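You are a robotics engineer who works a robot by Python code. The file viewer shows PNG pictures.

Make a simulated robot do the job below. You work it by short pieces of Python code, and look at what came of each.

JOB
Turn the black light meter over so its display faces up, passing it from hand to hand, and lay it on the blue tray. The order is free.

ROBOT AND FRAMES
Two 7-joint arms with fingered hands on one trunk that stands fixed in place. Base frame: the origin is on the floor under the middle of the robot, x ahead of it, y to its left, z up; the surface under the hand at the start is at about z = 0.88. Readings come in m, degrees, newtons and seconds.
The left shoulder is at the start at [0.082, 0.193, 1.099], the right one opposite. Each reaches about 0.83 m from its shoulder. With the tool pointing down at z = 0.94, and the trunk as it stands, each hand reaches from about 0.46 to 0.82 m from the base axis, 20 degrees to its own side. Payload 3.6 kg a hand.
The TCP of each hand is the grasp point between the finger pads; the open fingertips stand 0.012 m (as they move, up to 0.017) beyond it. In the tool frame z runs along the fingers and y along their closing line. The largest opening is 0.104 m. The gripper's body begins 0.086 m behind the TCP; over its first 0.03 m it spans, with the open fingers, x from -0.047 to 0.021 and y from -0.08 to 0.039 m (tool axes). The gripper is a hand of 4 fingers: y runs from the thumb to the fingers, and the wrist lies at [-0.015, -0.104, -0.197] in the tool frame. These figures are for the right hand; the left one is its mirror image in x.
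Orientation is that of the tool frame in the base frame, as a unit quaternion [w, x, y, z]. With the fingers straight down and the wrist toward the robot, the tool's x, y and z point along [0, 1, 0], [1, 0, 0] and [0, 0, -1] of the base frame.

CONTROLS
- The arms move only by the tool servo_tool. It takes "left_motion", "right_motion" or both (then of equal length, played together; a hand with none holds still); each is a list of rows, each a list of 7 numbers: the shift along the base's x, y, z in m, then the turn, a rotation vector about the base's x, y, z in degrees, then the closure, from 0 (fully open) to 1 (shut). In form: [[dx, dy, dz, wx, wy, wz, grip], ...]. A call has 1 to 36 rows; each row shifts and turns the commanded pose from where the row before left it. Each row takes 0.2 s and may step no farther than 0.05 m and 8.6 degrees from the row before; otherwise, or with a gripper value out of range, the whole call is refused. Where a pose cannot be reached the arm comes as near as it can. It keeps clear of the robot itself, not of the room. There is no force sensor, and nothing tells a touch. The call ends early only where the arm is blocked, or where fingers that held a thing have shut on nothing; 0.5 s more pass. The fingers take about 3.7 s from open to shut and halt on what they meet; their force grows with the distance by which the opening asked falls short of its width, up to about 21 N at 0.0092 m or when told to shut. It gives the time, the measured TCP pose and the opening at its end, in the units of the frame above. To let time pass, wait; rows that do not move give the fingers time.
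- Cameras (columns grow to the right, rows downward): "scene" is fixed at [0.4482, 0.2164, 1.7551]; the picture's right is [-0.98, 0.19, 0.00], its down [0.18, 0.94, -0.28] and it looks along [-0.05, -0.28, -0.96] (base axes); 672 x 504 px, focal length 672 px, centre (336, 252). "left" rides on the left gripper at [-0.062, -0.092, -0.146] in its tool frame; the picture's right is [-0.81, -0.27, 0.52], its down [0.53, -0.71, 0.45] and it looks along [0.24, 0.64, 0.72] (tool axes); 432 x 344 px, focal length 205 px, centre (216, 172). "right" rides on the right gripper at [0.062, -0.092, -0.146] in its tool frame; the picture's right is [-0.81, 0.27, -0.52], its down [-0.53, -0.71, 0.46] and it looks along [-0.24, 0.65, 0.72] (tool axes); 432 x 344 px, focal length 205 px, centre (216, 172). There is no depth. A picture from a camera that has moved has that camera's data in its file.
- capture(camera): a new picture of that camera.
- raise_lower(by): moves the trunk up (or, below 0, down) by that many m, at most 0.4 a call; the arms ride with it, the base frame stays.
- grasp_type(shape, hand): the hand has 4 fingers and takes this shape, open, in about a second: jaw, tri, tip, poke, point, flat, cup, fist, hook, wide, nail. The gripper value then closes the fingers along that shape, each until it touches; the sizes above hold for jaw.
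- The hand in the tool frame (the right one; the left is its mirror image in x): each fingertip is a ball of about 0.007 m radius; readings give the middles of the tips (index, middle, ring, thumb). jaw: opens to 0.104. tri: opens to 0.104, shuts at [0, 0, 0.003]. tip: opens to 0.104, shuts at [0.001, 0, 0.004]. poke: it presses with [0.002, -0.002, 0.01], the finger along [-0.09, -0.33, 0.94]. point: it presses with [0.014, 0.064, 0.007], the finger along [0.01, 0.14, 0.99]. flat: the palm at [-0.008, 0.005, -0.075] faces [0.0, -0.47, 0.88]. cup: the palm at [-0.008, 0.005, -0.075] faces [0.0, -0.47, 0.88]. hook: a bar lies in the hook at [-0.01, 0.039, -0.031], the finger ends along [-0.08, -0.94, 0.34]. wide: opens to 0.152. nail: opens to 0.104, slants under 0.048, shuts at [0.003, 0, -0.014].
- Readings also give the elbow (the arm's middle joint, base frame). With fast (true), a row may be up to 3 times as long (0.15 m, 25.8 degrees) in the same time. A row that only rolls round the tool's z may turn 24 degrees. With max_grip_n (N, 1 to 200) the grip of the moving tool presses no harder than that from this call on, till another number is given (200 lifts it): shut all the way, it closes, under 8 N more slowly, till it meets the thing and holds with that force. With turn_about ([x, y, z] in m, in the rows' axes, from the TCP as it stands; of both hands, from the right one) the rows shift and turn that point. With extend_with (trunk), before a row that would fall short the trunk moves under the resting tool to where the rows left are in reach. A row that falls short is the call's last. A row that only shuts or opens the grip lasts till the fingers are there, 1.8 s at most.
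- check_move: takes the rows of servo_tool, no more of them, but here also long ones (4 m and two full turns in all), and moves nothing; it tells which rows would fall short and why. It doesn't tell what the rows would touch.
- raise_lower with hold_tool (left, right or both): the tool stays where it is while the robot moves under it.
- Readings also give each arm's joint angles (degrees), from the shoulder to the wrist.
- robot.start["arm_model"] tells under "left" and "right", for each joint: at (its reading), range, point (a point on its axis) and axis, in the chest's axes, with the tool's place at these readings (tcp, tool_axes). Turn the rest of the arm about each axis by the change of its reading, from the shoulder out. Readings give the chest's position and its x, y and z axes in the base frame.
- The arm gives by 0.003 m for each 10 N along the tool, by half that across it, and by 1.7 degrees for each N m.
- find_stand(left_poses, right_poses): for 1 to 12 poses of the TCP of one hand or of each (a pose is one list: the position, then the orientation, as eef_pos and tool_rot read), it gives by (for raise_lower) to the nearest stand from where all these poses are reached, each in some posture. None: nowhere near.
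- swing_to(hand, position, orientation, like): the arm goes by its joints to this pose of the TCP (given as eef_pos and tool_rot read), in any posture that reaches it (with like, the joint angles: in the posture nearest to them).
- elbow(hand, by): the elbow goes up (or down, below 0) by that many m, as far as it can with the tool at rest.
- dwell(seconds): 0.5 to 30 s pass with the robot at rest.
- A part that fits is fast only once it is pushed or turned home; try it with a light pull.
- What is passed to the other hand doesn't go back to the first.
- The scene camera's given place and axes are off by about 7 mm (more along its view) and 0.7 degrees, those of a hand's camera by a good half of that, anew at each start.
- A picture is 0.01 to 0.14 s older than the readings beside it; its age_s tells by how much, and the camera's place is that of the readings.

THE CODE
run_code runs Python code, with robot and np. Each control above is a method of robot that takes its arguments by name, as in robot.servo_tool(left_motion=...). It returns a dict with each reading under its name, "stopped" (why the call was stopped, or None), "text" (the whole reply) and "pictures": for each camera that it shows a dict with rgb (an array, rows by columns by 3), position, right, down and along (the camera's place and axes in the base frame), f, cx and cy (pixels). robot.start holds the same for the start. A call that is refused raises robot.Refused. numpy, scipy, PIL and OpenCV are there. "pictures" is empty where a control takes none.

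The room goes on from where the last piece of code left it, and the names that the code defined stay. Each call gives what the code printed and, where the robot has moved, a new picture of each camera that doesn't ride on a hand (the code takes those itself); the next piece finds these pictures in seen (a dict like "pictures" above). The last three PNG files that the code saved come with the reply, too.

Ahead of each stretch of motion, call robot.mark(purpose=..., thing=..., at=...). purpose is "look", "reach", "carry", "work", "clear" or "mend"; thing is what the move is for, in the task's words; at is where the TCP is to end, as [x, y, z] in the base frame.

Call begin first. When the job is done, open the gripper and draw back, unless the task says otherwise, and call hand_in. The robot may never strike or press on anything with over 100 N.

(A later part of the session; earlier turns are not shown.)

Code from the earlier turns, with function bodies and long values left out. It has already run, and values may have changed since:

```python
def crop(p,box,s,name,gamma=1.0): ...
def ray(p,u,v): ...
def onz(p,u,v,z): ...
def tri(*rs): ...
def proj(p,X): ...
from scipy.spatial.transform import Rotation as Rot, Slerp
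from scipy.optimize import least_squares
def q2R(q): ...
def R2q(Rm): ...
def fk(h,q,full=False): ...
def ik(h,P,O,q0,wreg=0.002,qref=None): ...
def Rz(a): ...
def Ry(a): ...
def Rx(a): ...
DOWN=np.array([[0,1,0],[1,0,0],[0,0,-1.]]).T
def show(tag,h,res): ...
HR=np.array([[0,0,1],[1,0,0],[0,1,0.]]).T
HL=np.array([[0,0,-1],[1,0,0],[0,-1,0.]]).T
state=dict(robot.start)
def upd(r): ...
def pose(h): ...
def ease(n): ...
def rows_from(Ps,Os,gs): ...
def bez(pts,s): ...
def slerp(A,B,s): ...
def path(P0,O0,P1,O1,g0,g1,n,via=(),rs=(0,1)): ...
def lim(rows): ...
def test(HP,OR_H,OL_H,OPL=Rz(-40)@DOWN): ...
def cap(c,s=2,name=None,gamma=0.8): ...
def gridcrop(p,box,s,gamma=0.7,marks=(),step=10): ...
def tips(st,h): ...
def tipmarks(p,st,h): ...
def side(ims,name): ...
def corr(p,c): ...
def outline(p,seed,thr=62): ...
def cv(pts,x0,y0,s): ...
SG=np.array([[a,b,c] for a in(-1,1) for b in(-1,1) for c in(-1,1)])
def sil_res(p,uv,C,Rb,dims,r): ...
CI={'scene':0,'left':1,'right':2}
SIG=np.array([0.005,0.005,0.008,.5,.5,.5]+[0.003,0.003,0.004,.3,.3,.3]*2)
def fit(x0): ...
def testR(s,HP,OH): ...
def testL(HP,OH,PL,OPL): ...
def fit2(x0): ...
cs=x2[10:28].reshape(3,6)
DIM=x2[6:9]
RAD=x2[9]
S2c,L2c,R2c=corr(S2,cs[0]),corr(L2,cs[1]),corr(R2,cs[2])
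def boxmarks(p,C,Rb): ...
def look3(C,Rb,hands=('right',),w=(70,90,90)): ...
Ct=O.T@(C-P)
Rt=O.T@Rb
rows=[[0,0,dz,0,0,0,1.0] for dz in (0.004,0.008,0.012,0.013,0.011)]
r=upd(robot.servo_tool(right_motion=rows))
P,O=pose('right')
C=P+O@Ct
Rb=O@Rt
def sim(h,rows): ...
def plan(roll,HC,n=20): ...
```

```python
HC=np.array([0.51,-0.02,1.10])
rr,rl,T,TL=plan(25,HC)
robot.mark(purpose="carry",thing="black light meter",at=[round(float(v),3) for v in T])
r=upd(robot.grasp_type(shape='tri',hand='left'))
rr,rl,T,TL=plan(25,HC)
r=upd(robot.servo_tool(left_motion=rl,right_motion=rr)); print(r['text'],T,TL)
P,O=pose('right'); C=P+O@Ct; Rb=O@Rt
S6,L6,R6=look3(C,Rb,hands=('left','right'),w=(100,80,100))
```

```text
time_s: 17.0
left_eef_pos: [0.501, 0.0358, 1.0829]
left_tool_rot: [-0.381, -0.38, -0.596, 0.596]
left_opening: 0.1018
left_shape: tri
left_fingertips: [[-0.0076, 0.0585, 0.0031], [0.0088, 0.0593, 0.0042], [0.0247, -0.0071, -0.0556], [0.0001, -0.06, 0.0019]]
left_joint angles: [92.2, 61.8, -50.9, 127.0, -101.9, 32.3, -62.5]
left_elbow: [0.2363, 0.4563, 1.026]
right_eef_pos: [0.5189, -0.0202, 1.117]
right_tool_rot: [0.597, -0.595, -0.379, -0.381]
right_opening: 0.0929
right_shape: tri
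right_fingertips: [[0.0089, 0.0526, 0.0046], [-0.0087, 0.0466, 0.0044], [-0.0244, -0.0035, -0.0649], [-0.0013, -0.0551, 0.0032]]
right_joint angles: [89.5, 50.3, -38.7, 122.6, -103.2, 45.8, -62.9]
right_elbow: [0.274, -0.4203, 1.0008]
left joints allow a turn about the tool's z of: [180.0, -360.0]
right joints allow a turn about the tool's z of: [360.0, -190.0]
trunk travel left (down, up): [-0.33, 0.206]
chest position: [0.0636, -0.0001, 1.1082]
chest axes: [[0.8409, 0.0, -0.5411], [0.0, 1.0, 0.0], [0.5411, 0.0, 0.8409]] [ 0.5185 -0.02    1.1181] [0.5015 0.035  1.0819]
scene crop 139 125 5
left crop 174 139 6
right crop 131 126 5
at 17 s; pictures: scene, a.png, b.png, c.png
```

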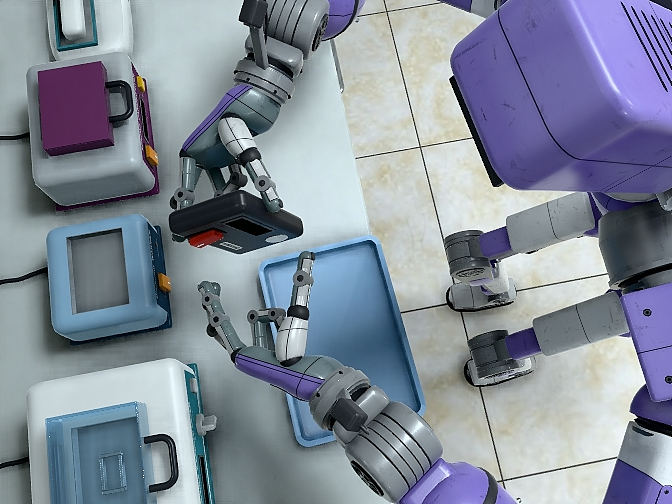

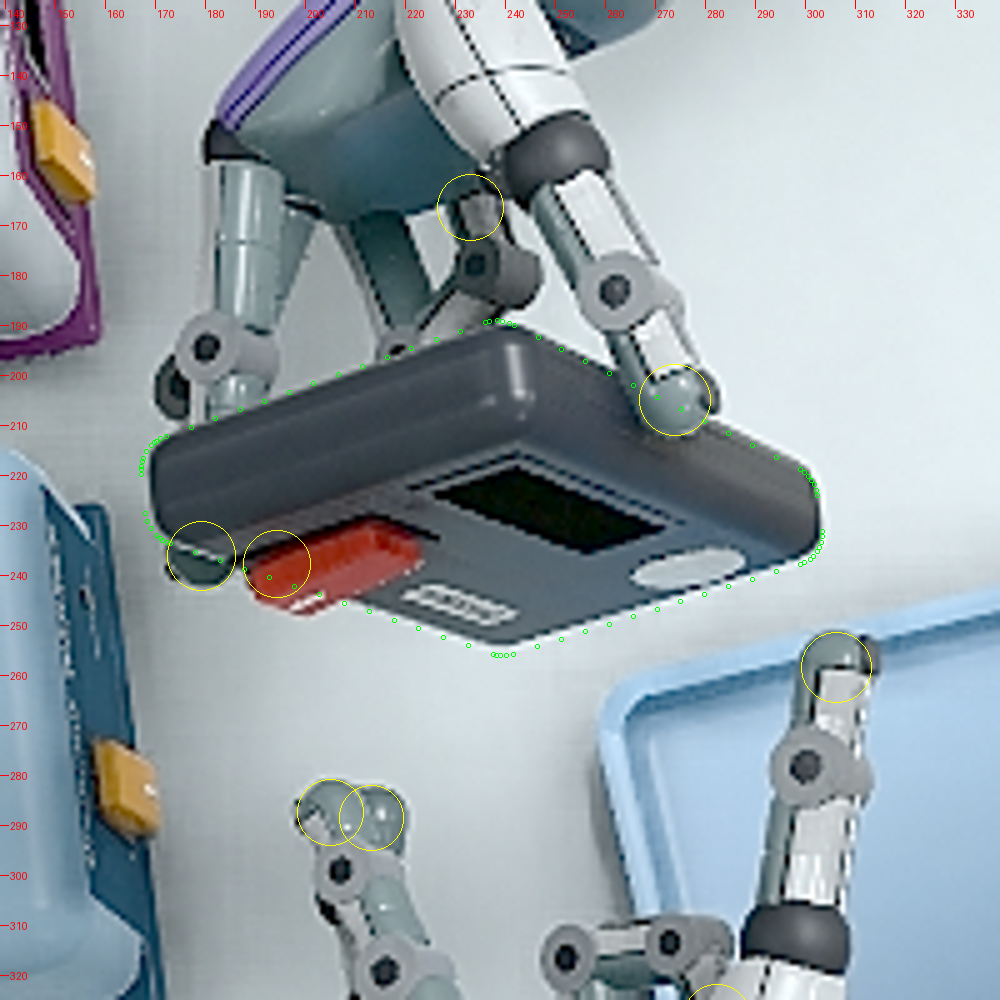

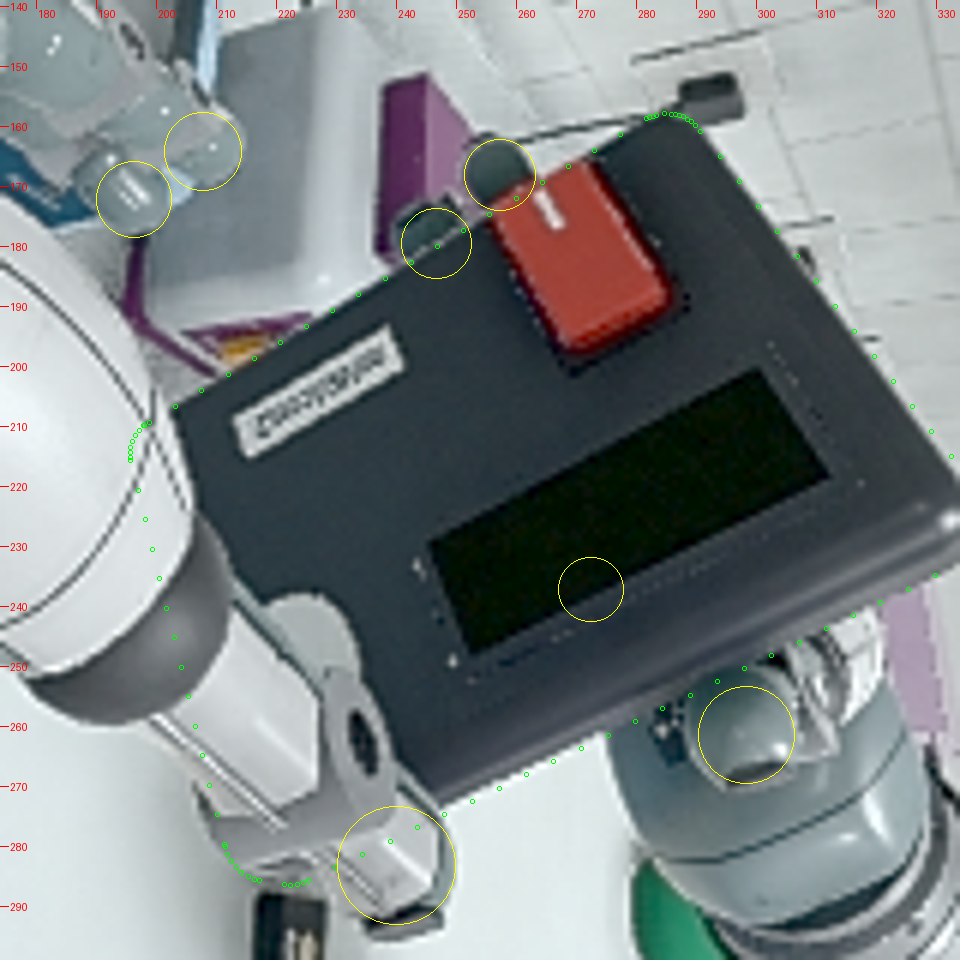

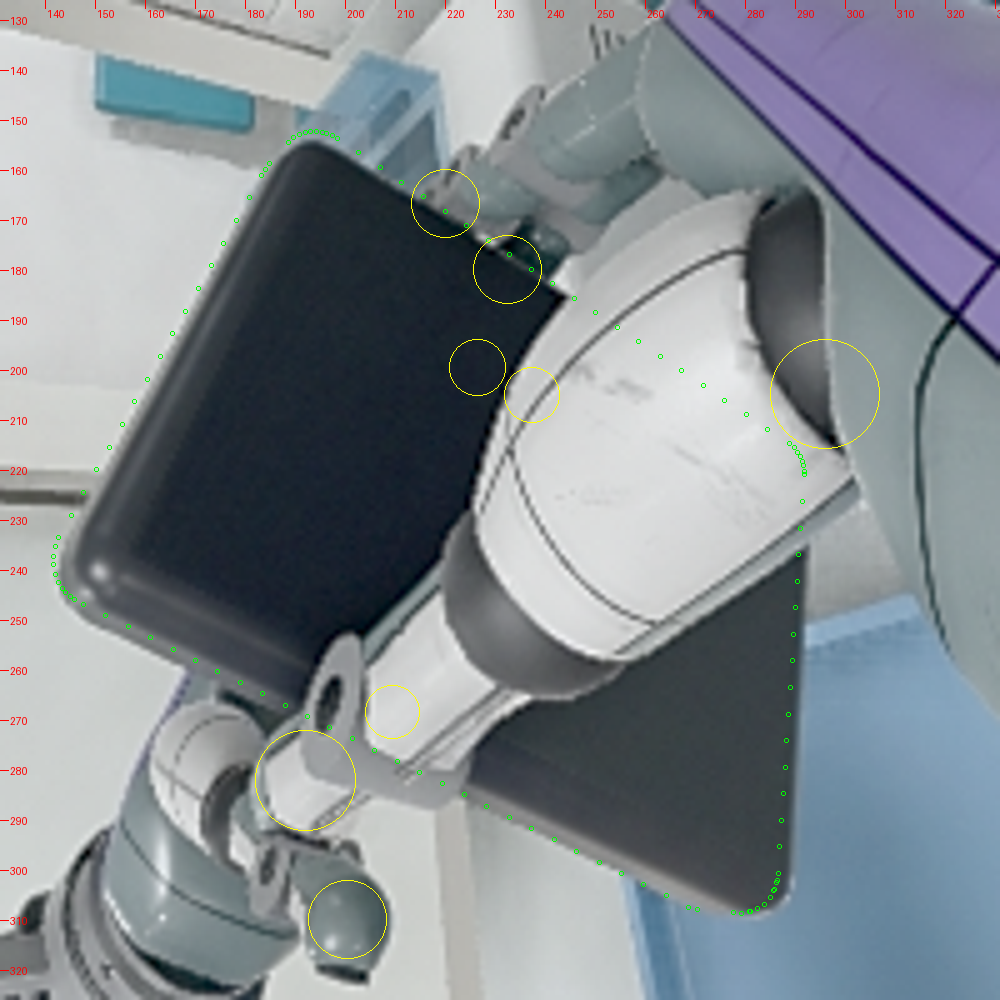

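```python
oS6=cv([(148,470),(160,443),(240,412),(400,358),(490,324),(520,324),(590,362),(730,431),(805,473),(821,500),(821,538),(805,563),(650,607),(505,648),(420,622),(350,598),(150,515)],139,125,5)
oL6=cv([(185,398),(380,281),(620,137),(668,113),(700,133),(790,247),(940,456),(945,572),(890,597),(600,737),(460,802)],174,139,6)
oR6=cv([(57,570),(66,535),(170,350),(280,158),(312,136),(345,148),(400,184),(555,284),(808,555),(800,720),(790,885),(775,910),(745,918),(700,903),(480,796),(290,710),(100,623),(70,603)],131,126,5)
def fitpose(ss,C,Rb,tobs=(),free=True):
    c0=cs.ravel().copy()
    def f(x):
        cc=(c0+x[10:]).reshape(3,6); Rn=Rb@Rot.from_rotvec(x[3:6]).as_matrix()
        res=[x[10:]/(SIG*0.4),(x[6:10]-np.r_[DIM,RAD])/0.001]
        for c,p,uv in ss: res.append(sil_res(corr(p,cc[CI[c]]),uv,x[:3],Rn,x[6:9],x[9])/0.7)
        for c,p,X,uv in tobs: res.append((proj(corr(p,cc[CI[c]]),X)-uv)/1.0)
        return np.concatenate(res)
    s=least_squares(f,np.r_[C,0,0,0,DIM,RAD,np.zeros(18)],x_scale=np.r_[[0.003]*3,[0.02]*3,[0.003]*4,SIG],max_nfev=20)
    x=s.x; print(s.cost,len(s.fun),'dC',x[:3]-C,'dR',np.degrees(x[3:6]),x[6:10])
    return x[:3],Rb@Rot.from_rotvec(x[3:6]).as_matrix(),x[6:10]
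tl,tr=tips(state,'left'),tips(state,'right')
to=[('scene',S6,tl[0],cv([(333,813)],139,125,5)[0]),('scene',S6,tl[1],cv([(374,817)],139,125,5)[0]),('scene',S6,tl[3],cv([(835,667)],139,125,5)[0]),('scene',S6,tr[3],cv([(673,398)],139,125,5)[0]),
('left',L6,tr[0],cv([(498,169)],174,139,6)[0]),('left',L6,tr[1],cv([(432,238)],174,139,6)[0]),('left',L6,tr[3],cv([(745,730)],174,139,6)[0]),('right',R6,tl[3],cv([(351,920)],131,126,5)[0])]
C,Rb,dd=fitpose([('scene',S6,oS6),('left',L6,oL6),('right',R6,oR6)],C,Rb,to)
DIM,RAD=dd[:3],dd[3]
print(C,Rb)
print('right tips in meter frame',(tr-C)@Rb)
OL=Rb@np.array([[0,-1,0],[1,0,0],[0,0,1.]]).T
GL=C+Rb@[0,-0.021,-0.0028]
PL,OLn=pose('left'); print(GL,GL-PL,np.degrees(Rot.from_matrix(OL@OLn.T).as_rotvec()))
print('left tips in meter frame',(GL+np.array(state['left_fingertips'])@OL.T-C)@Rb)
```

```text
5.3746447686142735 84 dC [-0.0007 -0.0005 -0.0006] dR [-0.6827 -0.4089  0.77  ] [0.0884 0.1295 0.022  0.007 ]
[ 0.508  -0.017   1.0987] [[ 0.9111  0.4115 -0.0247]
 [-0.0254 -0.0038 -0.9997]
 [-0.4115  0.9114  0.007 ]]
right tips in meter frame [[ 0.055   0.0294 -0.0029]
 [ 0.0489  0.0119 -0.0025]
 [ 0.0004 -0.0032  0.068 ]
 [-0.0527  0.0205  0.0013]]
[ 0.4994 -0.0141  1.0796] [-0.0016 -0.0499 -0.0033] [-0.3636 -0.5885 -1.4812]
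left tips in meter frame [[ 0.0585 -0.0134  0.0003]
 [ 0.0593 -0.0298  0.0014]
 [-0.0071 -0.0457 -0.0584]
 [-0.06   -0.0211 -0.0009]]
at 17 s; pictures: none, as the robot has not moved
```

```python
GL=C+Rb@[0.002,-0.0198,-0.0023]
robot.mark(purpose="reach",thing="black light meter",at=[round(float(v),3) for v in GL])
P,O=pose('left')
rows=path(P,O,GL,OL,0,0,7,via=[GL-0.03*OL[:,2]],rs=(0,0.6))
r=upd(robot.servo_tool(left_motion=rows)); print(r['stopped'],pose('left')[0]-GL)
tm=(tips(state,'left')-C)@Rb; print(tm)
if r['stopped'] is None and np.linalg.norm(pose('left')[0]-GL)<0.0025:
    r=upd(robot.servo_tool(left_motion=[[0,0,0,0,0,0,1.0]])); print(r['text'])
    print((tips(state,'left')-C)@Rb)
S7,L7,R7=look3(C,Rb,hands=('left','right'),w=(100,100,100))
```

```text
None [0.0009 0.0002 0.0001]
[[ 0.0613 -0.0119  0.0002]
 [ 0.062  -0.0283  0.0012]
 [-0.0049 -0.0437 -0.0581]
 [-0.0573 -0.0193 -0.0001]]
time_s: 20.5
left_eef_pos: [0.5024, -0.0145, 1.0801]
left_tool_rot: [-0.378, -0.388, -0.591, 0.598]
left_opening: 0.0852
left_shape: tri
left_fingertips: [[-0.0096, 0.047, 0.0038], [0.0084, 0.0478, 0.004], [0.0255, -0.0065, -0.0607], [-0.0003, -0.052, 0.0025]]
left_joint angles: [93.4, 52.0, -53.1, 126.6, -115.0, 36.6, -52.7]
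left_elbow: [0.2771, 0.4232, 1.0102]
right_eef_pos: [0.519, -0.0204, 1.1171]
right_tool_rot: [0.596, -0.595, -0.38, -0.383]
right_opening: 0.0929
right_shape: tri
right_fingertips: [[0.0083, 0.0534, 0.0048], [-0.0095, 0.0468, 0.0054], [-0.0244, -0.0035, -0.0649], [-0.0013, -0.0551, 0.0032]]
right_joint angles: [89.2, 50.4, -38.8, 122.7, -103.7, 45.6, -62.8]
right_elbow: [0.2712, -0.4175, 0.9998]
left joints allow a turn about the tool's z of: [180.0, -360.0]
trunk travel left (down, up): [-0.33, 0.206]
chest position: [0.0647, 0.0003, 1.1107]
chest axes: [[0.8417, 0.0, -0.5399], [0.0, 1.0, 0.0], [0.5399, 0.0, 0.8417]]
[[ 0.0495 -0.0098  0.0009]
 [ 0.0503 -0.0278  0.0011]
 [-0.0046 -0.0446 -0.0632]
 [-0.0495 -0.0189  0.0005]]
scene crop 139 125 5
left crop 135 103 5
right crop 132 128 5
at 21 s; pictures: scene, a.png, b.png, c.png
```

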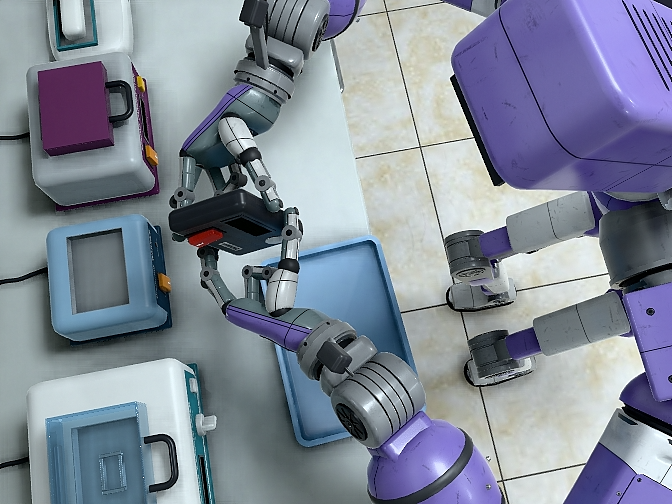

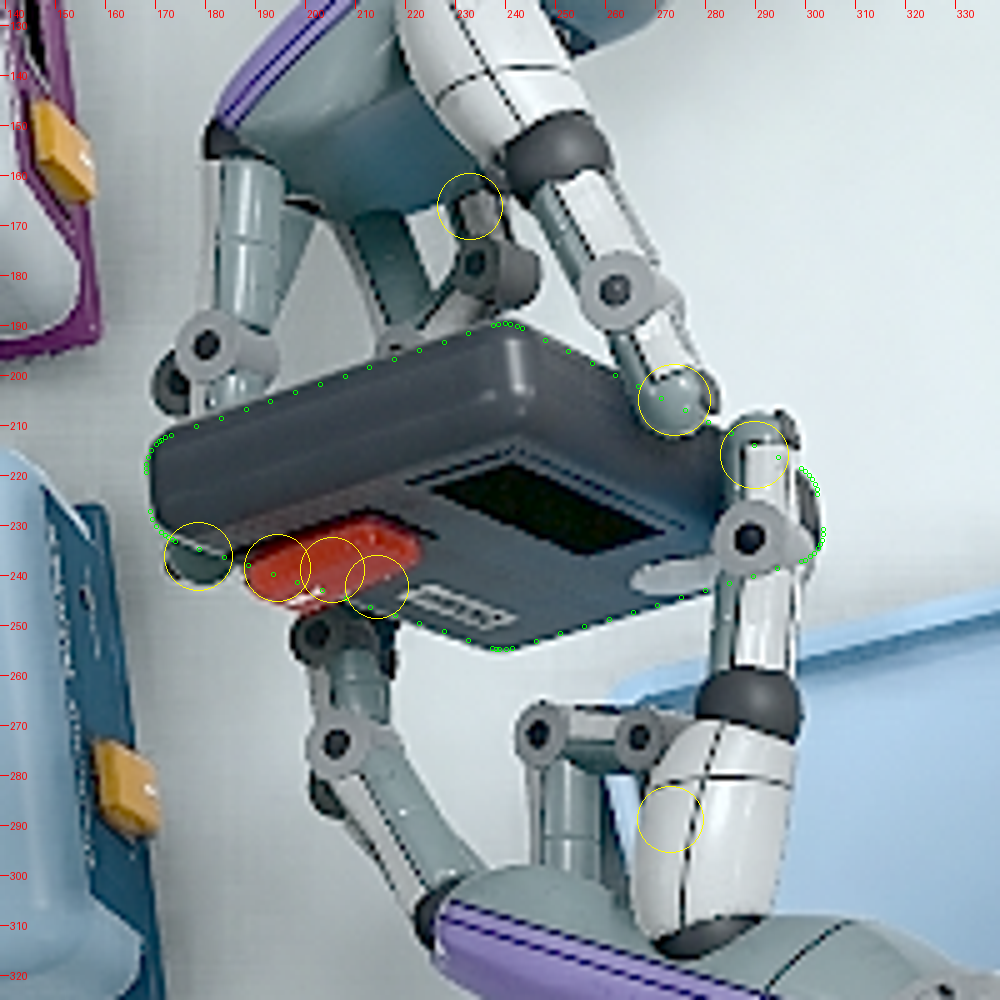

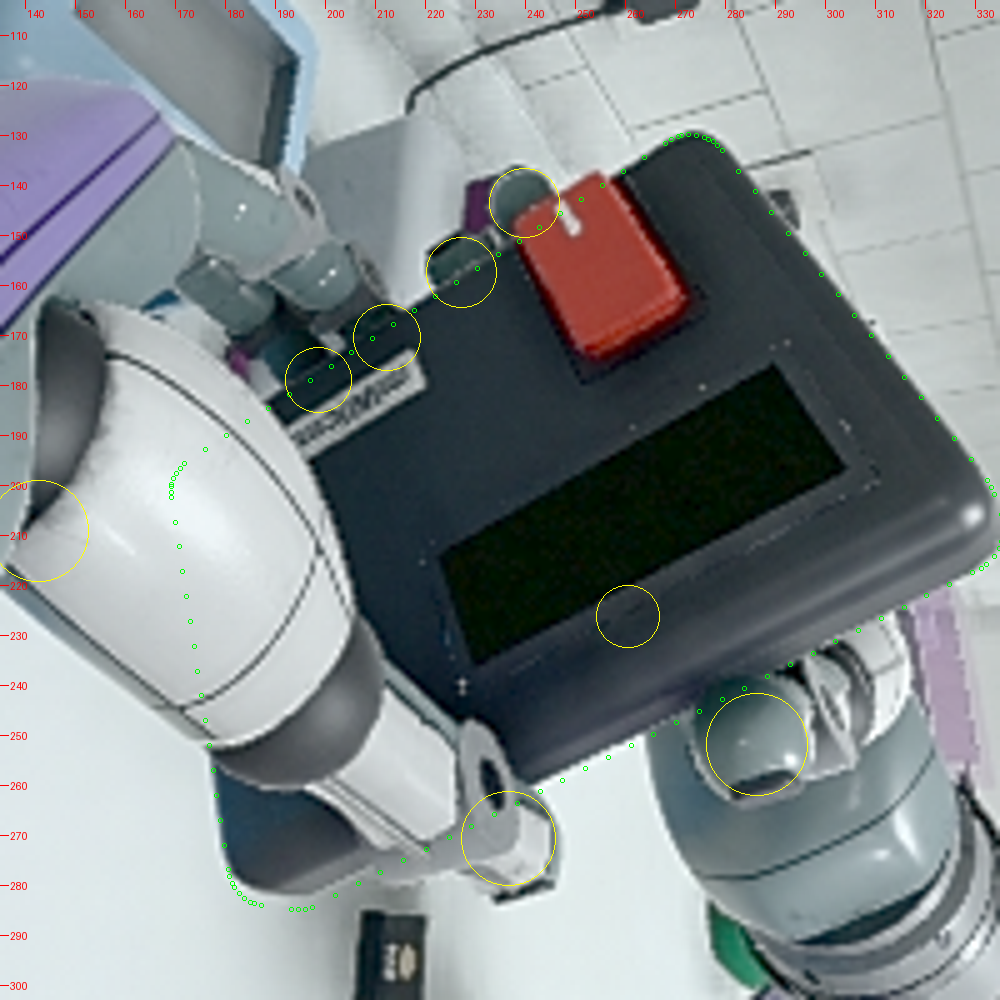

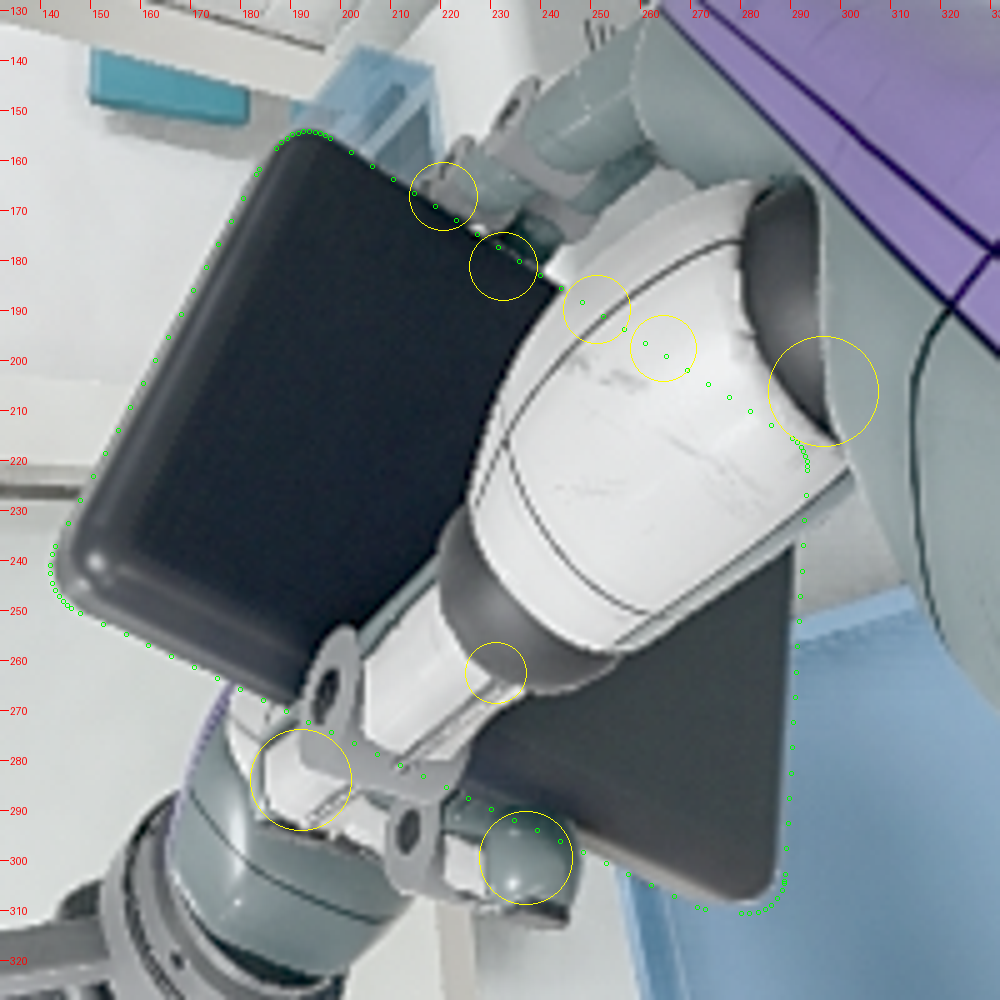

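```python
P,O=pose('left'); CtL=O.T@(C-P); RtL=O.T@Rb
P,O=pose('right'); T=P-0.13*O[:,2]
back=path(P,O,T,O,0,0,8)
print(robot.check_move(right_motion=back)['text'][:80])
robot.mark(purpose="clear",thing="black light meter",at=[round(float(v),3) for v in T])
r=upd(robot.servo_tool(right_motion=[[0,0,0,0,0,0,0.0]])); print(r['stopped'],state['right_opening'],state['right_fingertips'],state['left_opening'])
if state['right_opening']>0.099 and state['left_opening']>0.08:
    r=upd(robot.servo_tool(right_motion=back)); print(r['stopped'],state['left_opening'],state['left_fingertips'])
P,O=pose('left'); C=P+O@CtL; Rb=O@RtL
S8,L8,R8=look3(C,Rb,hands=('left',),w=(100,100,100))
print(CtL,RtL)
```

```text
every row is in reach
right fingertips at the last pose, as now bent (base frame
None 0.0971 [[0.0084, 0.0585, 0.0029], [-0.0088, 0.0591, 0.0037], [-0.0254, -0.0065, -0.0553], [-0.0001, -0.0591, 0.0006]] 0.0853
scene crop 139 125 5
left crop 135 104 5
right crop 132 127 5
[-0.0193 -0.0026  0.0024] [[-0.0021 -1.     -0.0027]
 [ 1.     -0.0021 -0.0094]
 [ 0.0094 -0.0027  1.    ]]
at 24 s; pictures: scene, a.png, b.png, c.png
```

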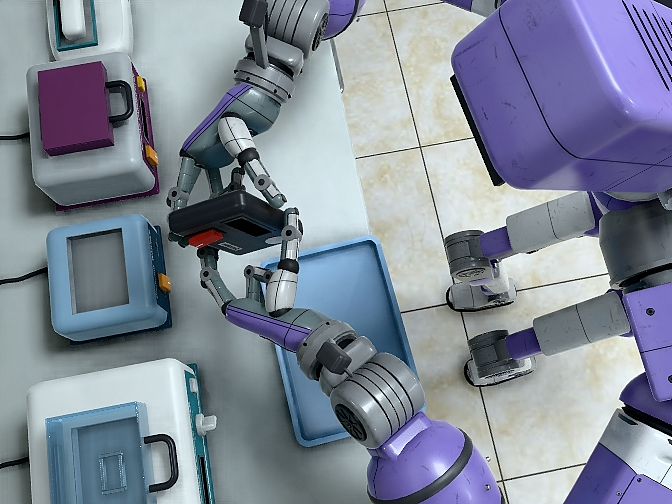

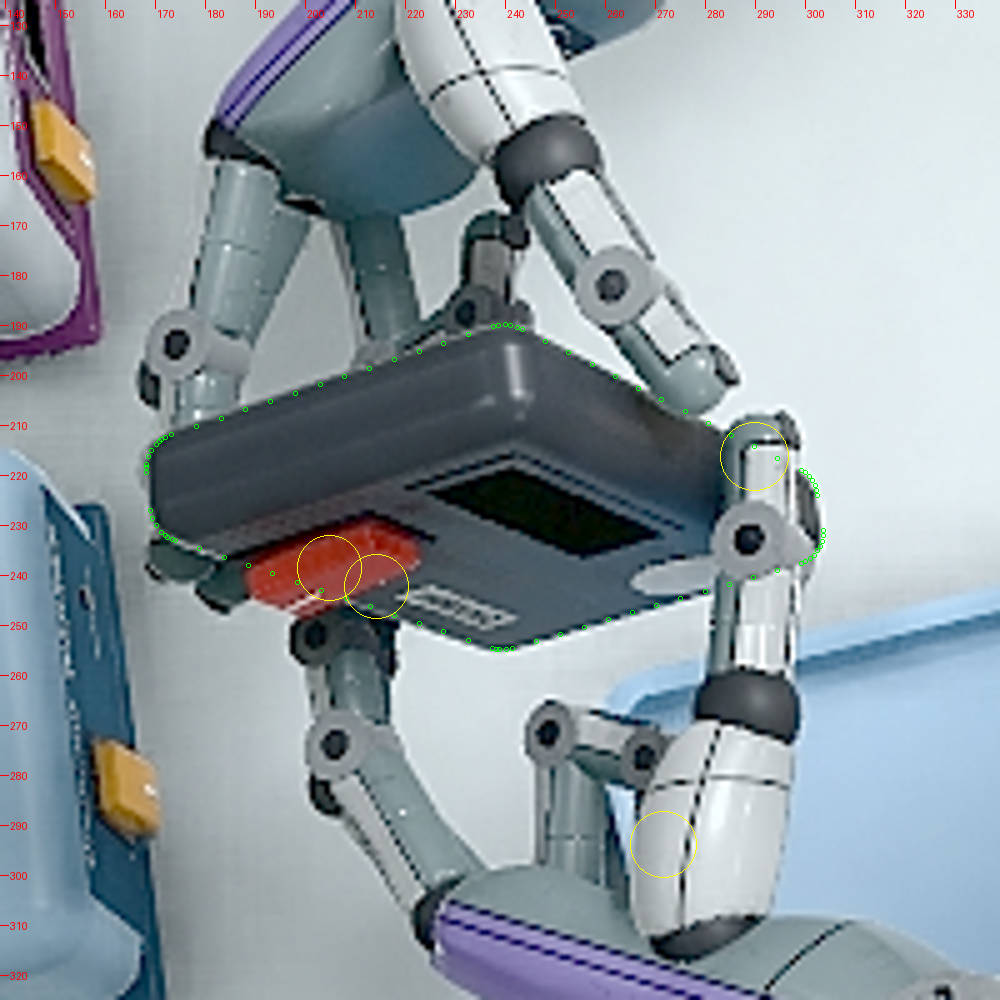

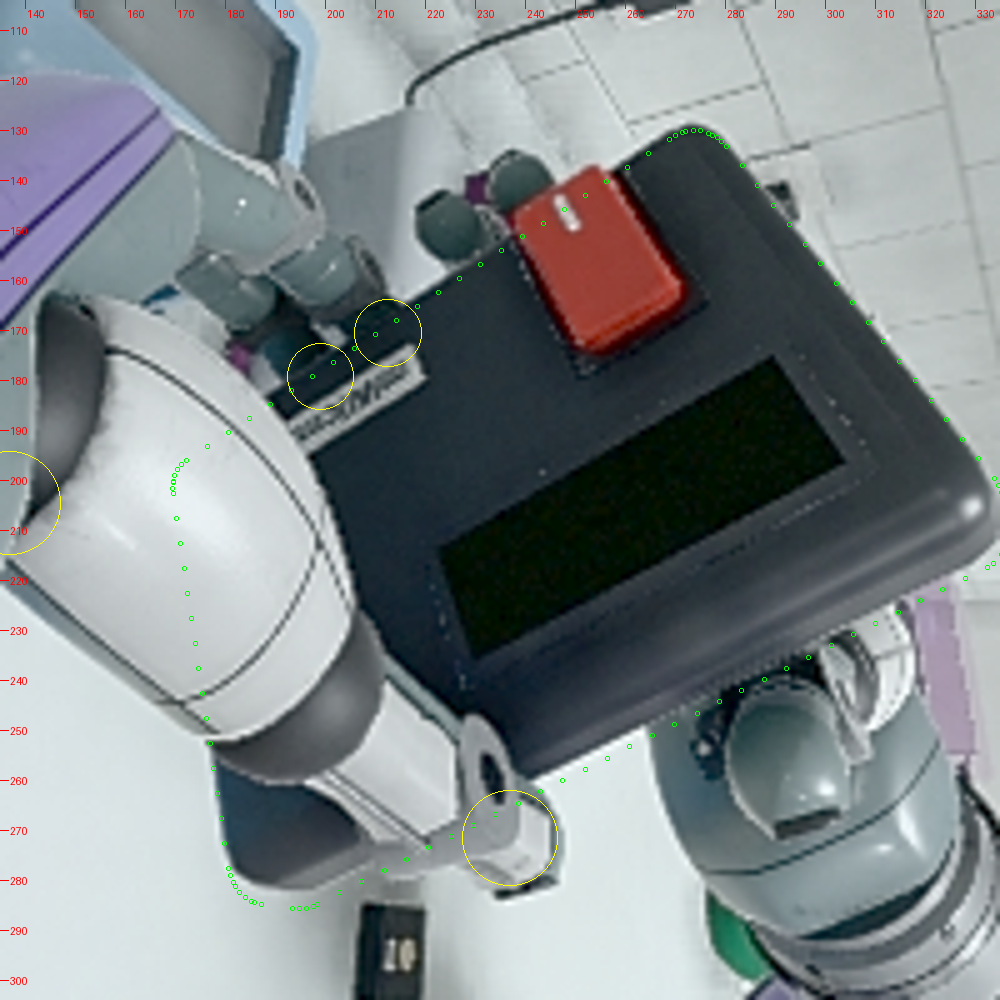

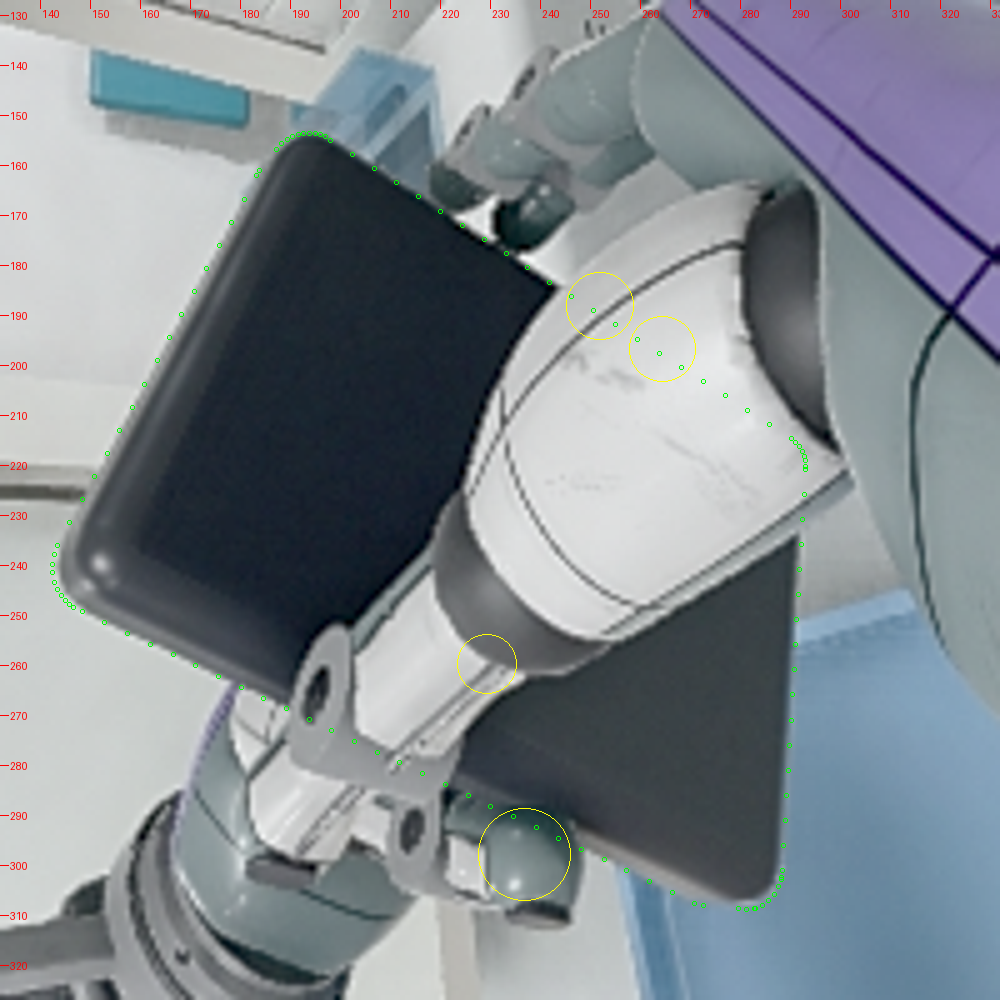

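```python
r=upd(robot.servo_tool(right_motion=back)); print(r['stopped'],state['left_opening'],state['left_fingertips'],state['right_opening'])
CP=np.array(state['chest position']); CA=np.array(state['chest axes']).T
def planL(yaw,xy,n=22):
    P,O=pose('left'); OP=Rz(yaw)@DOWN; T=np.array([xy[0],xy[1],0.93])
    rows=path(P,O,T,OP,1,1,n,via=[T+[0.015,-0.01,0.12]],rs=(0,0.93))
    return rows,T,OP
for yaw,xy in [(2,(0.424,0.10)),(-3,(0.424,0.10)),(-8,(0.424,0.10)),(0,(0.424,0.085))]:
    rows,T,OP=planL(yaw,xy); ex=[[0,0,-0.016,0,0,0,1]]*2+[[0,0,0.025,0,0,0,1]]*5
    print(yaw,xy,lim(rows),robot.check_move(left_motion=rows+ex)['text'].split('\n')[0])
rows,T,OP=planL(2,(0.424,0.10)); sim('left',rows)
L9=cap('left',2);R9=cap('right',2)
```

```text
None 0.0852 [[-0.009, 0.0473, 0.0035], [0.0084, 0.0478, 0.004], [0.0258, -0.0042, -0.0655], [-0.0003, -0.052, 0.0025]] 0.0971
2 (0.424, 0.1) (22, np.float64(0.014567812414132209), np.float64(7.03595855917744)) every row is in reach
-3 (0.424, 0.1) (22, np.float64(0.014567812414132209), np.float64(7.112881747613098)) every row is in reach
-8 (0.424, 0.1) (22, np.float64(0.014567812414132209), np.float64(7.2048754840446625)) every row is in reach
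0 (0.424, 0.085) (22, np.float64(0.01401577011333616), np.float64(7.064883849699088)) every row is in reach
left minmargin 2 [ 124.   47.  -85.  142. -121.   97.  -86.] err 0.0001 0.0 margin 2 elbow [0.32 0.4  1.11] wrist [0.32 0.11 1.13]
at 30 s; pictures: scene, left.png, right.png
```

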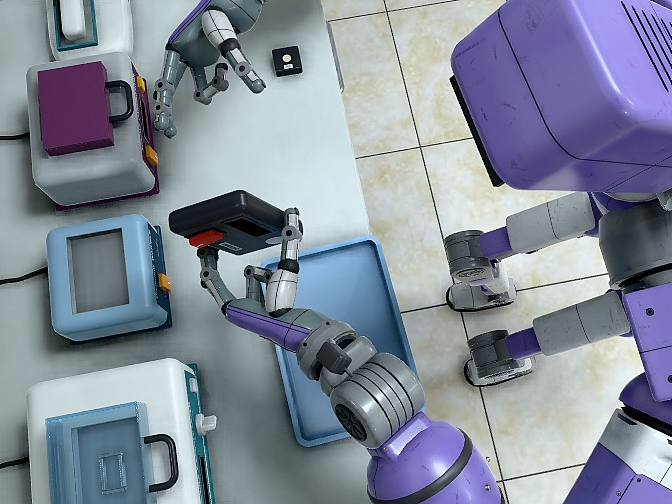

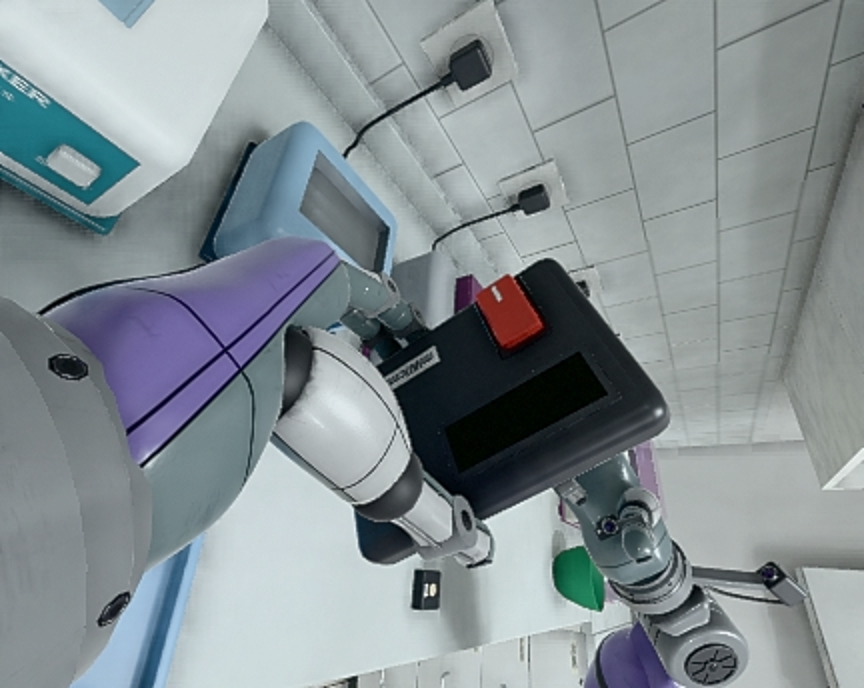

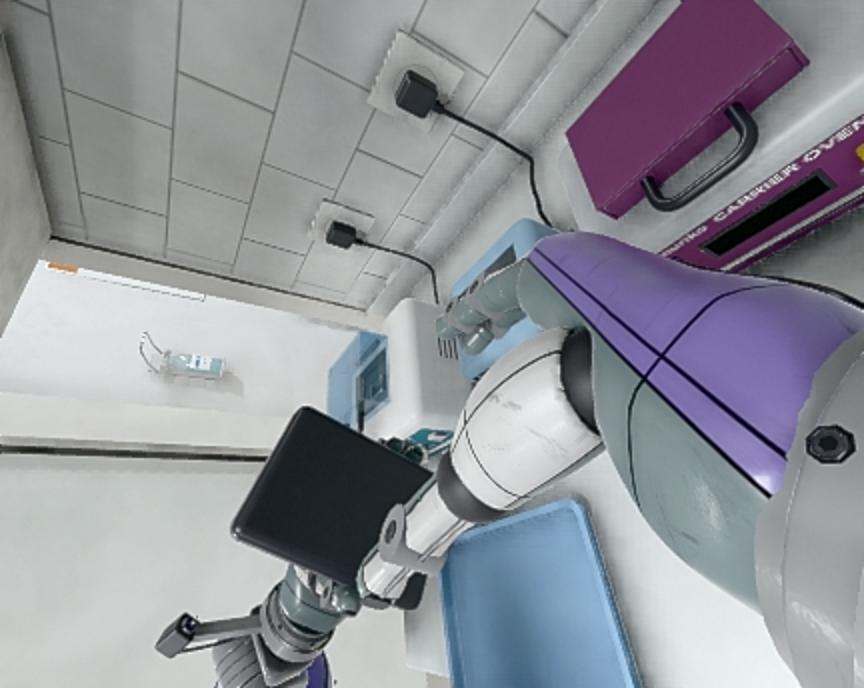

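```python
robot.mark(purpose="carry",thing="black light meter",at=[0.424,0.10,0.898])
rows,T,OP=planL(0,(0.424,0.10),n=20); print(lim(rows))
r=upd(robot.servo_tool(left_motion=rows)); print(r['text'])
P,O=pose('left'); C=P+O@CtL; Rb=O@RtL
S10,L10,R10=look3(C,Rb,hands=('left',),w=(110,120,70))
```

```text
(20, np.float64(0.01601999034141845), np.float64(7.765819355229584))
time_s: 34.6
left_eef_pos: [0.4237, 0.1013, 0.9279]
left_tool_rot: [-0.003, 0.709, 0.705, -0.003]
left_opening: 0.0841
left_shape: tri
left_fingertips: [[-0.0075, 0.0459, 0.0033], [0.0089, 0.0481, 0.0035], [0.0258, -0.0042, -0.0655], [0.0005, -0.0532, 0.0025]]
left_joint angles: [118.7, 47.2, -78.4, 141.7, -121.8, 98.7, -91.0]
left_elbow: [0.3139, 0.4007, 1.0865]
right_eef_pos: [0.5194, -0.1497, 1.1159]
right_tool_rot: [0.597, -0.594, -0.38, -0.381]
right_opening: 0.0971
right_shape: tri
right_fingertips: [[0.0084, 0.0585, 0.0029], [-0.0088, 0.0591, 0.0037], [-0.0254, -0.0065, -0.0553], [-0.0001, -0.0591, 0.0006]]
right_joint angles: [76.4, 68.1, -24.4, 114.9, -68.4, 44.4, -95.3]
right_elbow: [0.1895, -0.4786, 1.0251]
left joints allow a turn about the tool's z of: [60.0, -290.0]
trunk travel left (down, up): [-0.33, 0.206]
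chest position: [0.0654, 0.0007, 1.1092]
chest axes: [[0.8411, 0.0, -0.5409], [0.0, 1.0, 0.0], [0.5409, 0.0, 0.8411]]
scene crop 229 220 4
left crop 117 83 4
right crop 174 236 7
at 36 s; pictures: scene, a.png, b.png, c.png
```

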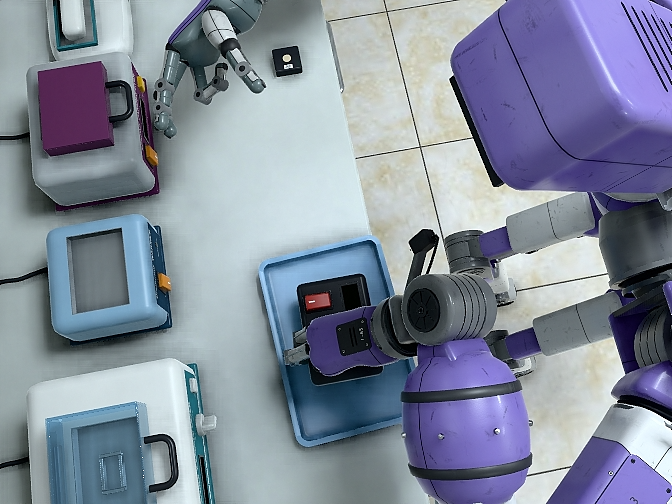

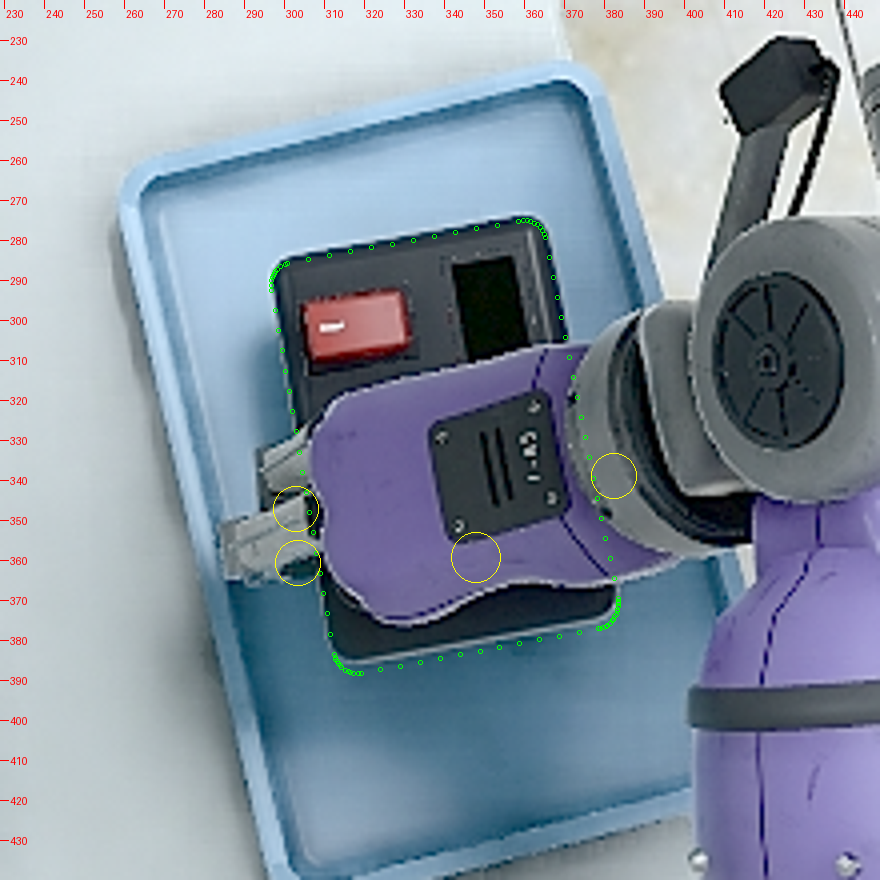

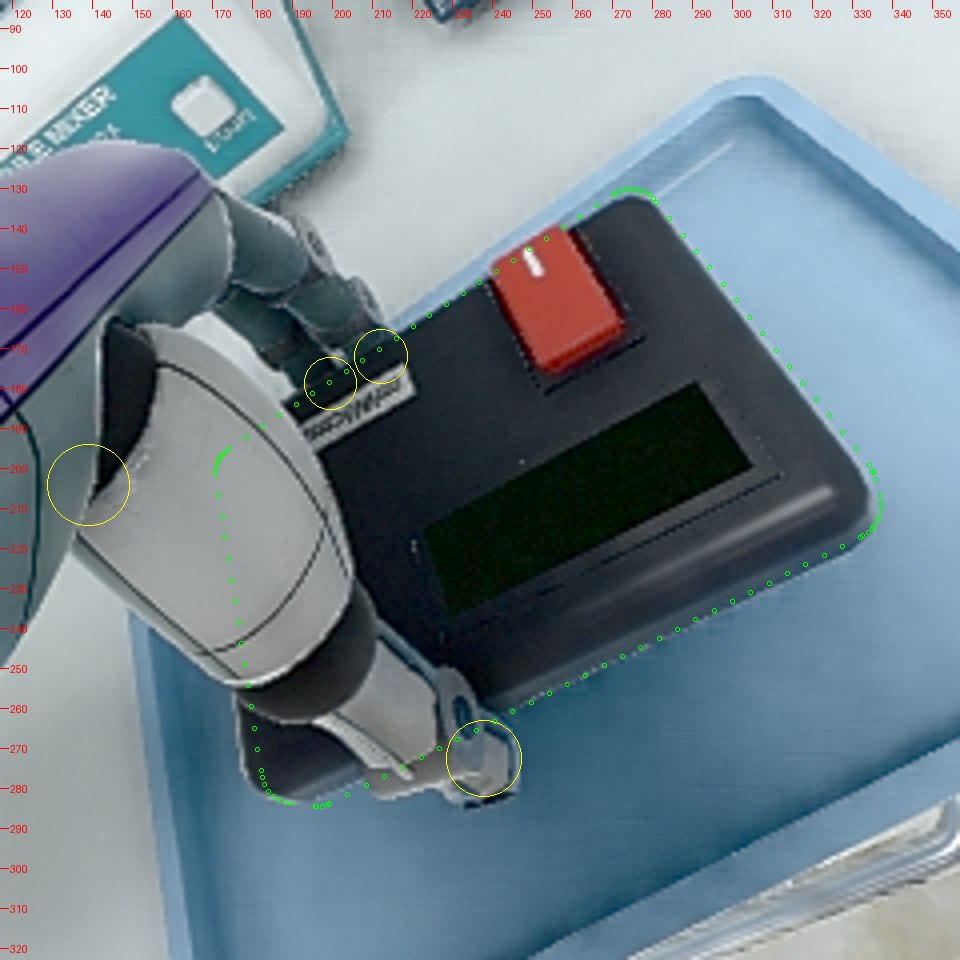

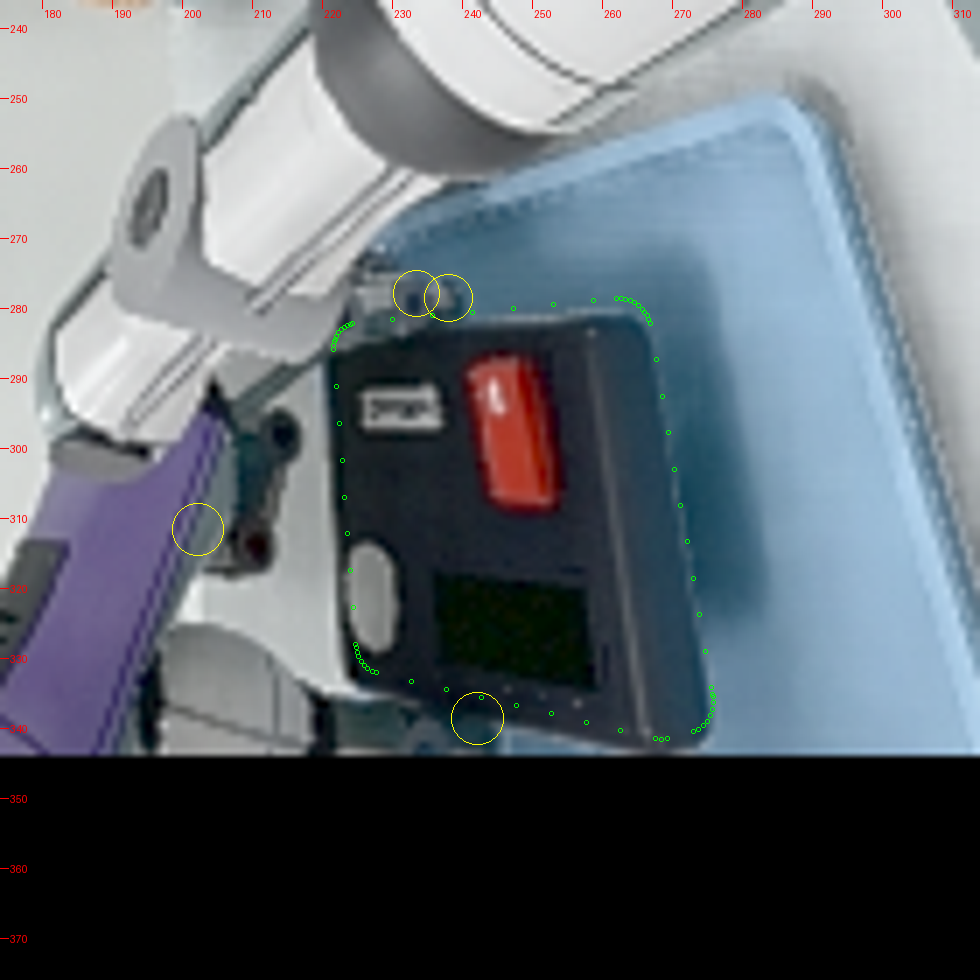

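```python
oS10=cv([(269,280),(283,259),(400,236),(520,214),(542,220),(552,250),(568,335),(620,600),(603,626),(480,647),(352,668),(333,655),(322,585),(295,420)],229,220,4)
oL10=cv([(420,320),(600,207),(632,193),(662,205),(760,338),(862,478),(873,510),(857,545),(700,620),(515,710),(360,791),(315,804),(275,800),(246,775),(238,720)],117,83,4)
oR10=cv([(480,320),(620,312),(648,325),(680,500),(712,700),(705,742),(670,753),(520,728),(370,690),(343,660),(335,500),(328,380)],174,236,7)
tl=tips(state,'left')
C,Rb,dd=fitpose([('scene',S10,oS10),('left',L10,oL10),('right',R10,oR10)],C,Rb)
print(C,Rb); V=C+(SG*(dd[:3]/2-dd[3]))@Rb.T-[0,0,dd[3]]; print(V[np.argsort(V[:,2])[:4]])
# floor/wall line of the tray's far wall seen from three cameras
Sx,Lx=corr(S10,cs[0]),corr(L10,cs[1])
for z in (0.881,0.885,0.889):
    print(z,onz(Sx,229+162/4,220+218/4,z)[:2],onz(Sx,229+205/4,220+400/4,z)[:2],'|',onz(Lx,117+733/4,83+143/4,z)[:2],onz(Lx,117+670/4,83+192/4,z)[:2],'|',onz(L2c,1100/3,560/3,z)[:2],onz(L2c,815/3,724/3,z)[:2])
```

```text
8.16296396448039 63 dC [-0.0011  0.0007  0.0016] dR [ 1.1191 -0.8741  0.6032] [0.0888 0.1297 0.0228 0.007 ]
[0.4199 0.0827 0.9271] [[ 0.9993 -0.0187 -0.0329]
 [-0.0182 -0.9997  0.0171]
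 [-0.0332 -0.0165 -0.9993]]
[[0.4561 0.0242 0.9135]
 [0.4583 0.1399 0.9155]
 [0.3813 0.0255 0.916 ]
 [0.3835 0.1413 0.9179]]
0.881 [ 0.4978 -0.0184] [0.4937 0.0456] | [ 0.5015 -0.017 ] [0.4991 0.0052] | [ 0.4937 -0.0136] [0.4837 0.1978]
0.885 [ 0.4975 -0.0173] [0.4936 0.0464] | [ 0.4981 -0.0158] [0.4957 0.0058] | [ 0.4923 -0.0125] [0.4824 0.197 ]
0.889 [ 0.4973 -0.0163] [0.4934 0.0472] | [ 0.4946 -0.0147] [0.4923 0.0065] | [ 0.4909 -0.0113] [0.4811 0.1962]
at 36 s; pictures: none, as the robot has not moved
```

```python
P,O=pose('left'); T=P+[-0.002,0,-0.031]; O2=Rx(-0.8)@Ry(-1.2)@O
robot.mark(purpose="carry",thing="black light meter",at=[round(float(v),3) for v in T])
rows=path(P,O,T,O2,1,1,7,rs=(0,0.7))
r=upd(robot.servo_tool(left_motion=rows)); print(r['stopped'],T,pose('left'),state['left_opening'],state['left_fingertips'],tips(state,'left'))
CtL=O.T@(C-P); RtL=O.T@Rb
P,O=pose('left'); C=P+O@CtL; Rb=O@RtL; print(C)
S11,L11,R11=look3(C,Rb,hands=('left',),w=(110,120,70))
```

```text
None [0.4217 0.1013 0.8969] (array([0.4214, 0.1006, 0.8996]), array([[ 0.0029,  0.9999,  0.0127],
       [ 0.9998, -0.0027, -0.0184],
       [-0.0184,  0.0128, -0.9997]])) 0.0842 [[-0.0075, 0.0459, 0.0033], [0.0089, 0.0481, 0.0035], [0.0258, -0.0042, -0.0655], [0.0005, -0.0532, 0.0025]] [[0.4673 0.0929 0.897 ]
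 [0.4696 0.1093 0.8966]
 [0.4164 0.1276 0.9646]
 [0.3682 0.1012 0.8964]]
[0.4177 0.0819 0.8991]
scene crop 231 223 4
left crop 113 84 4
right crop 185 236 7
at 39 s; pictures: scene, a.png, b.png, c.png
```

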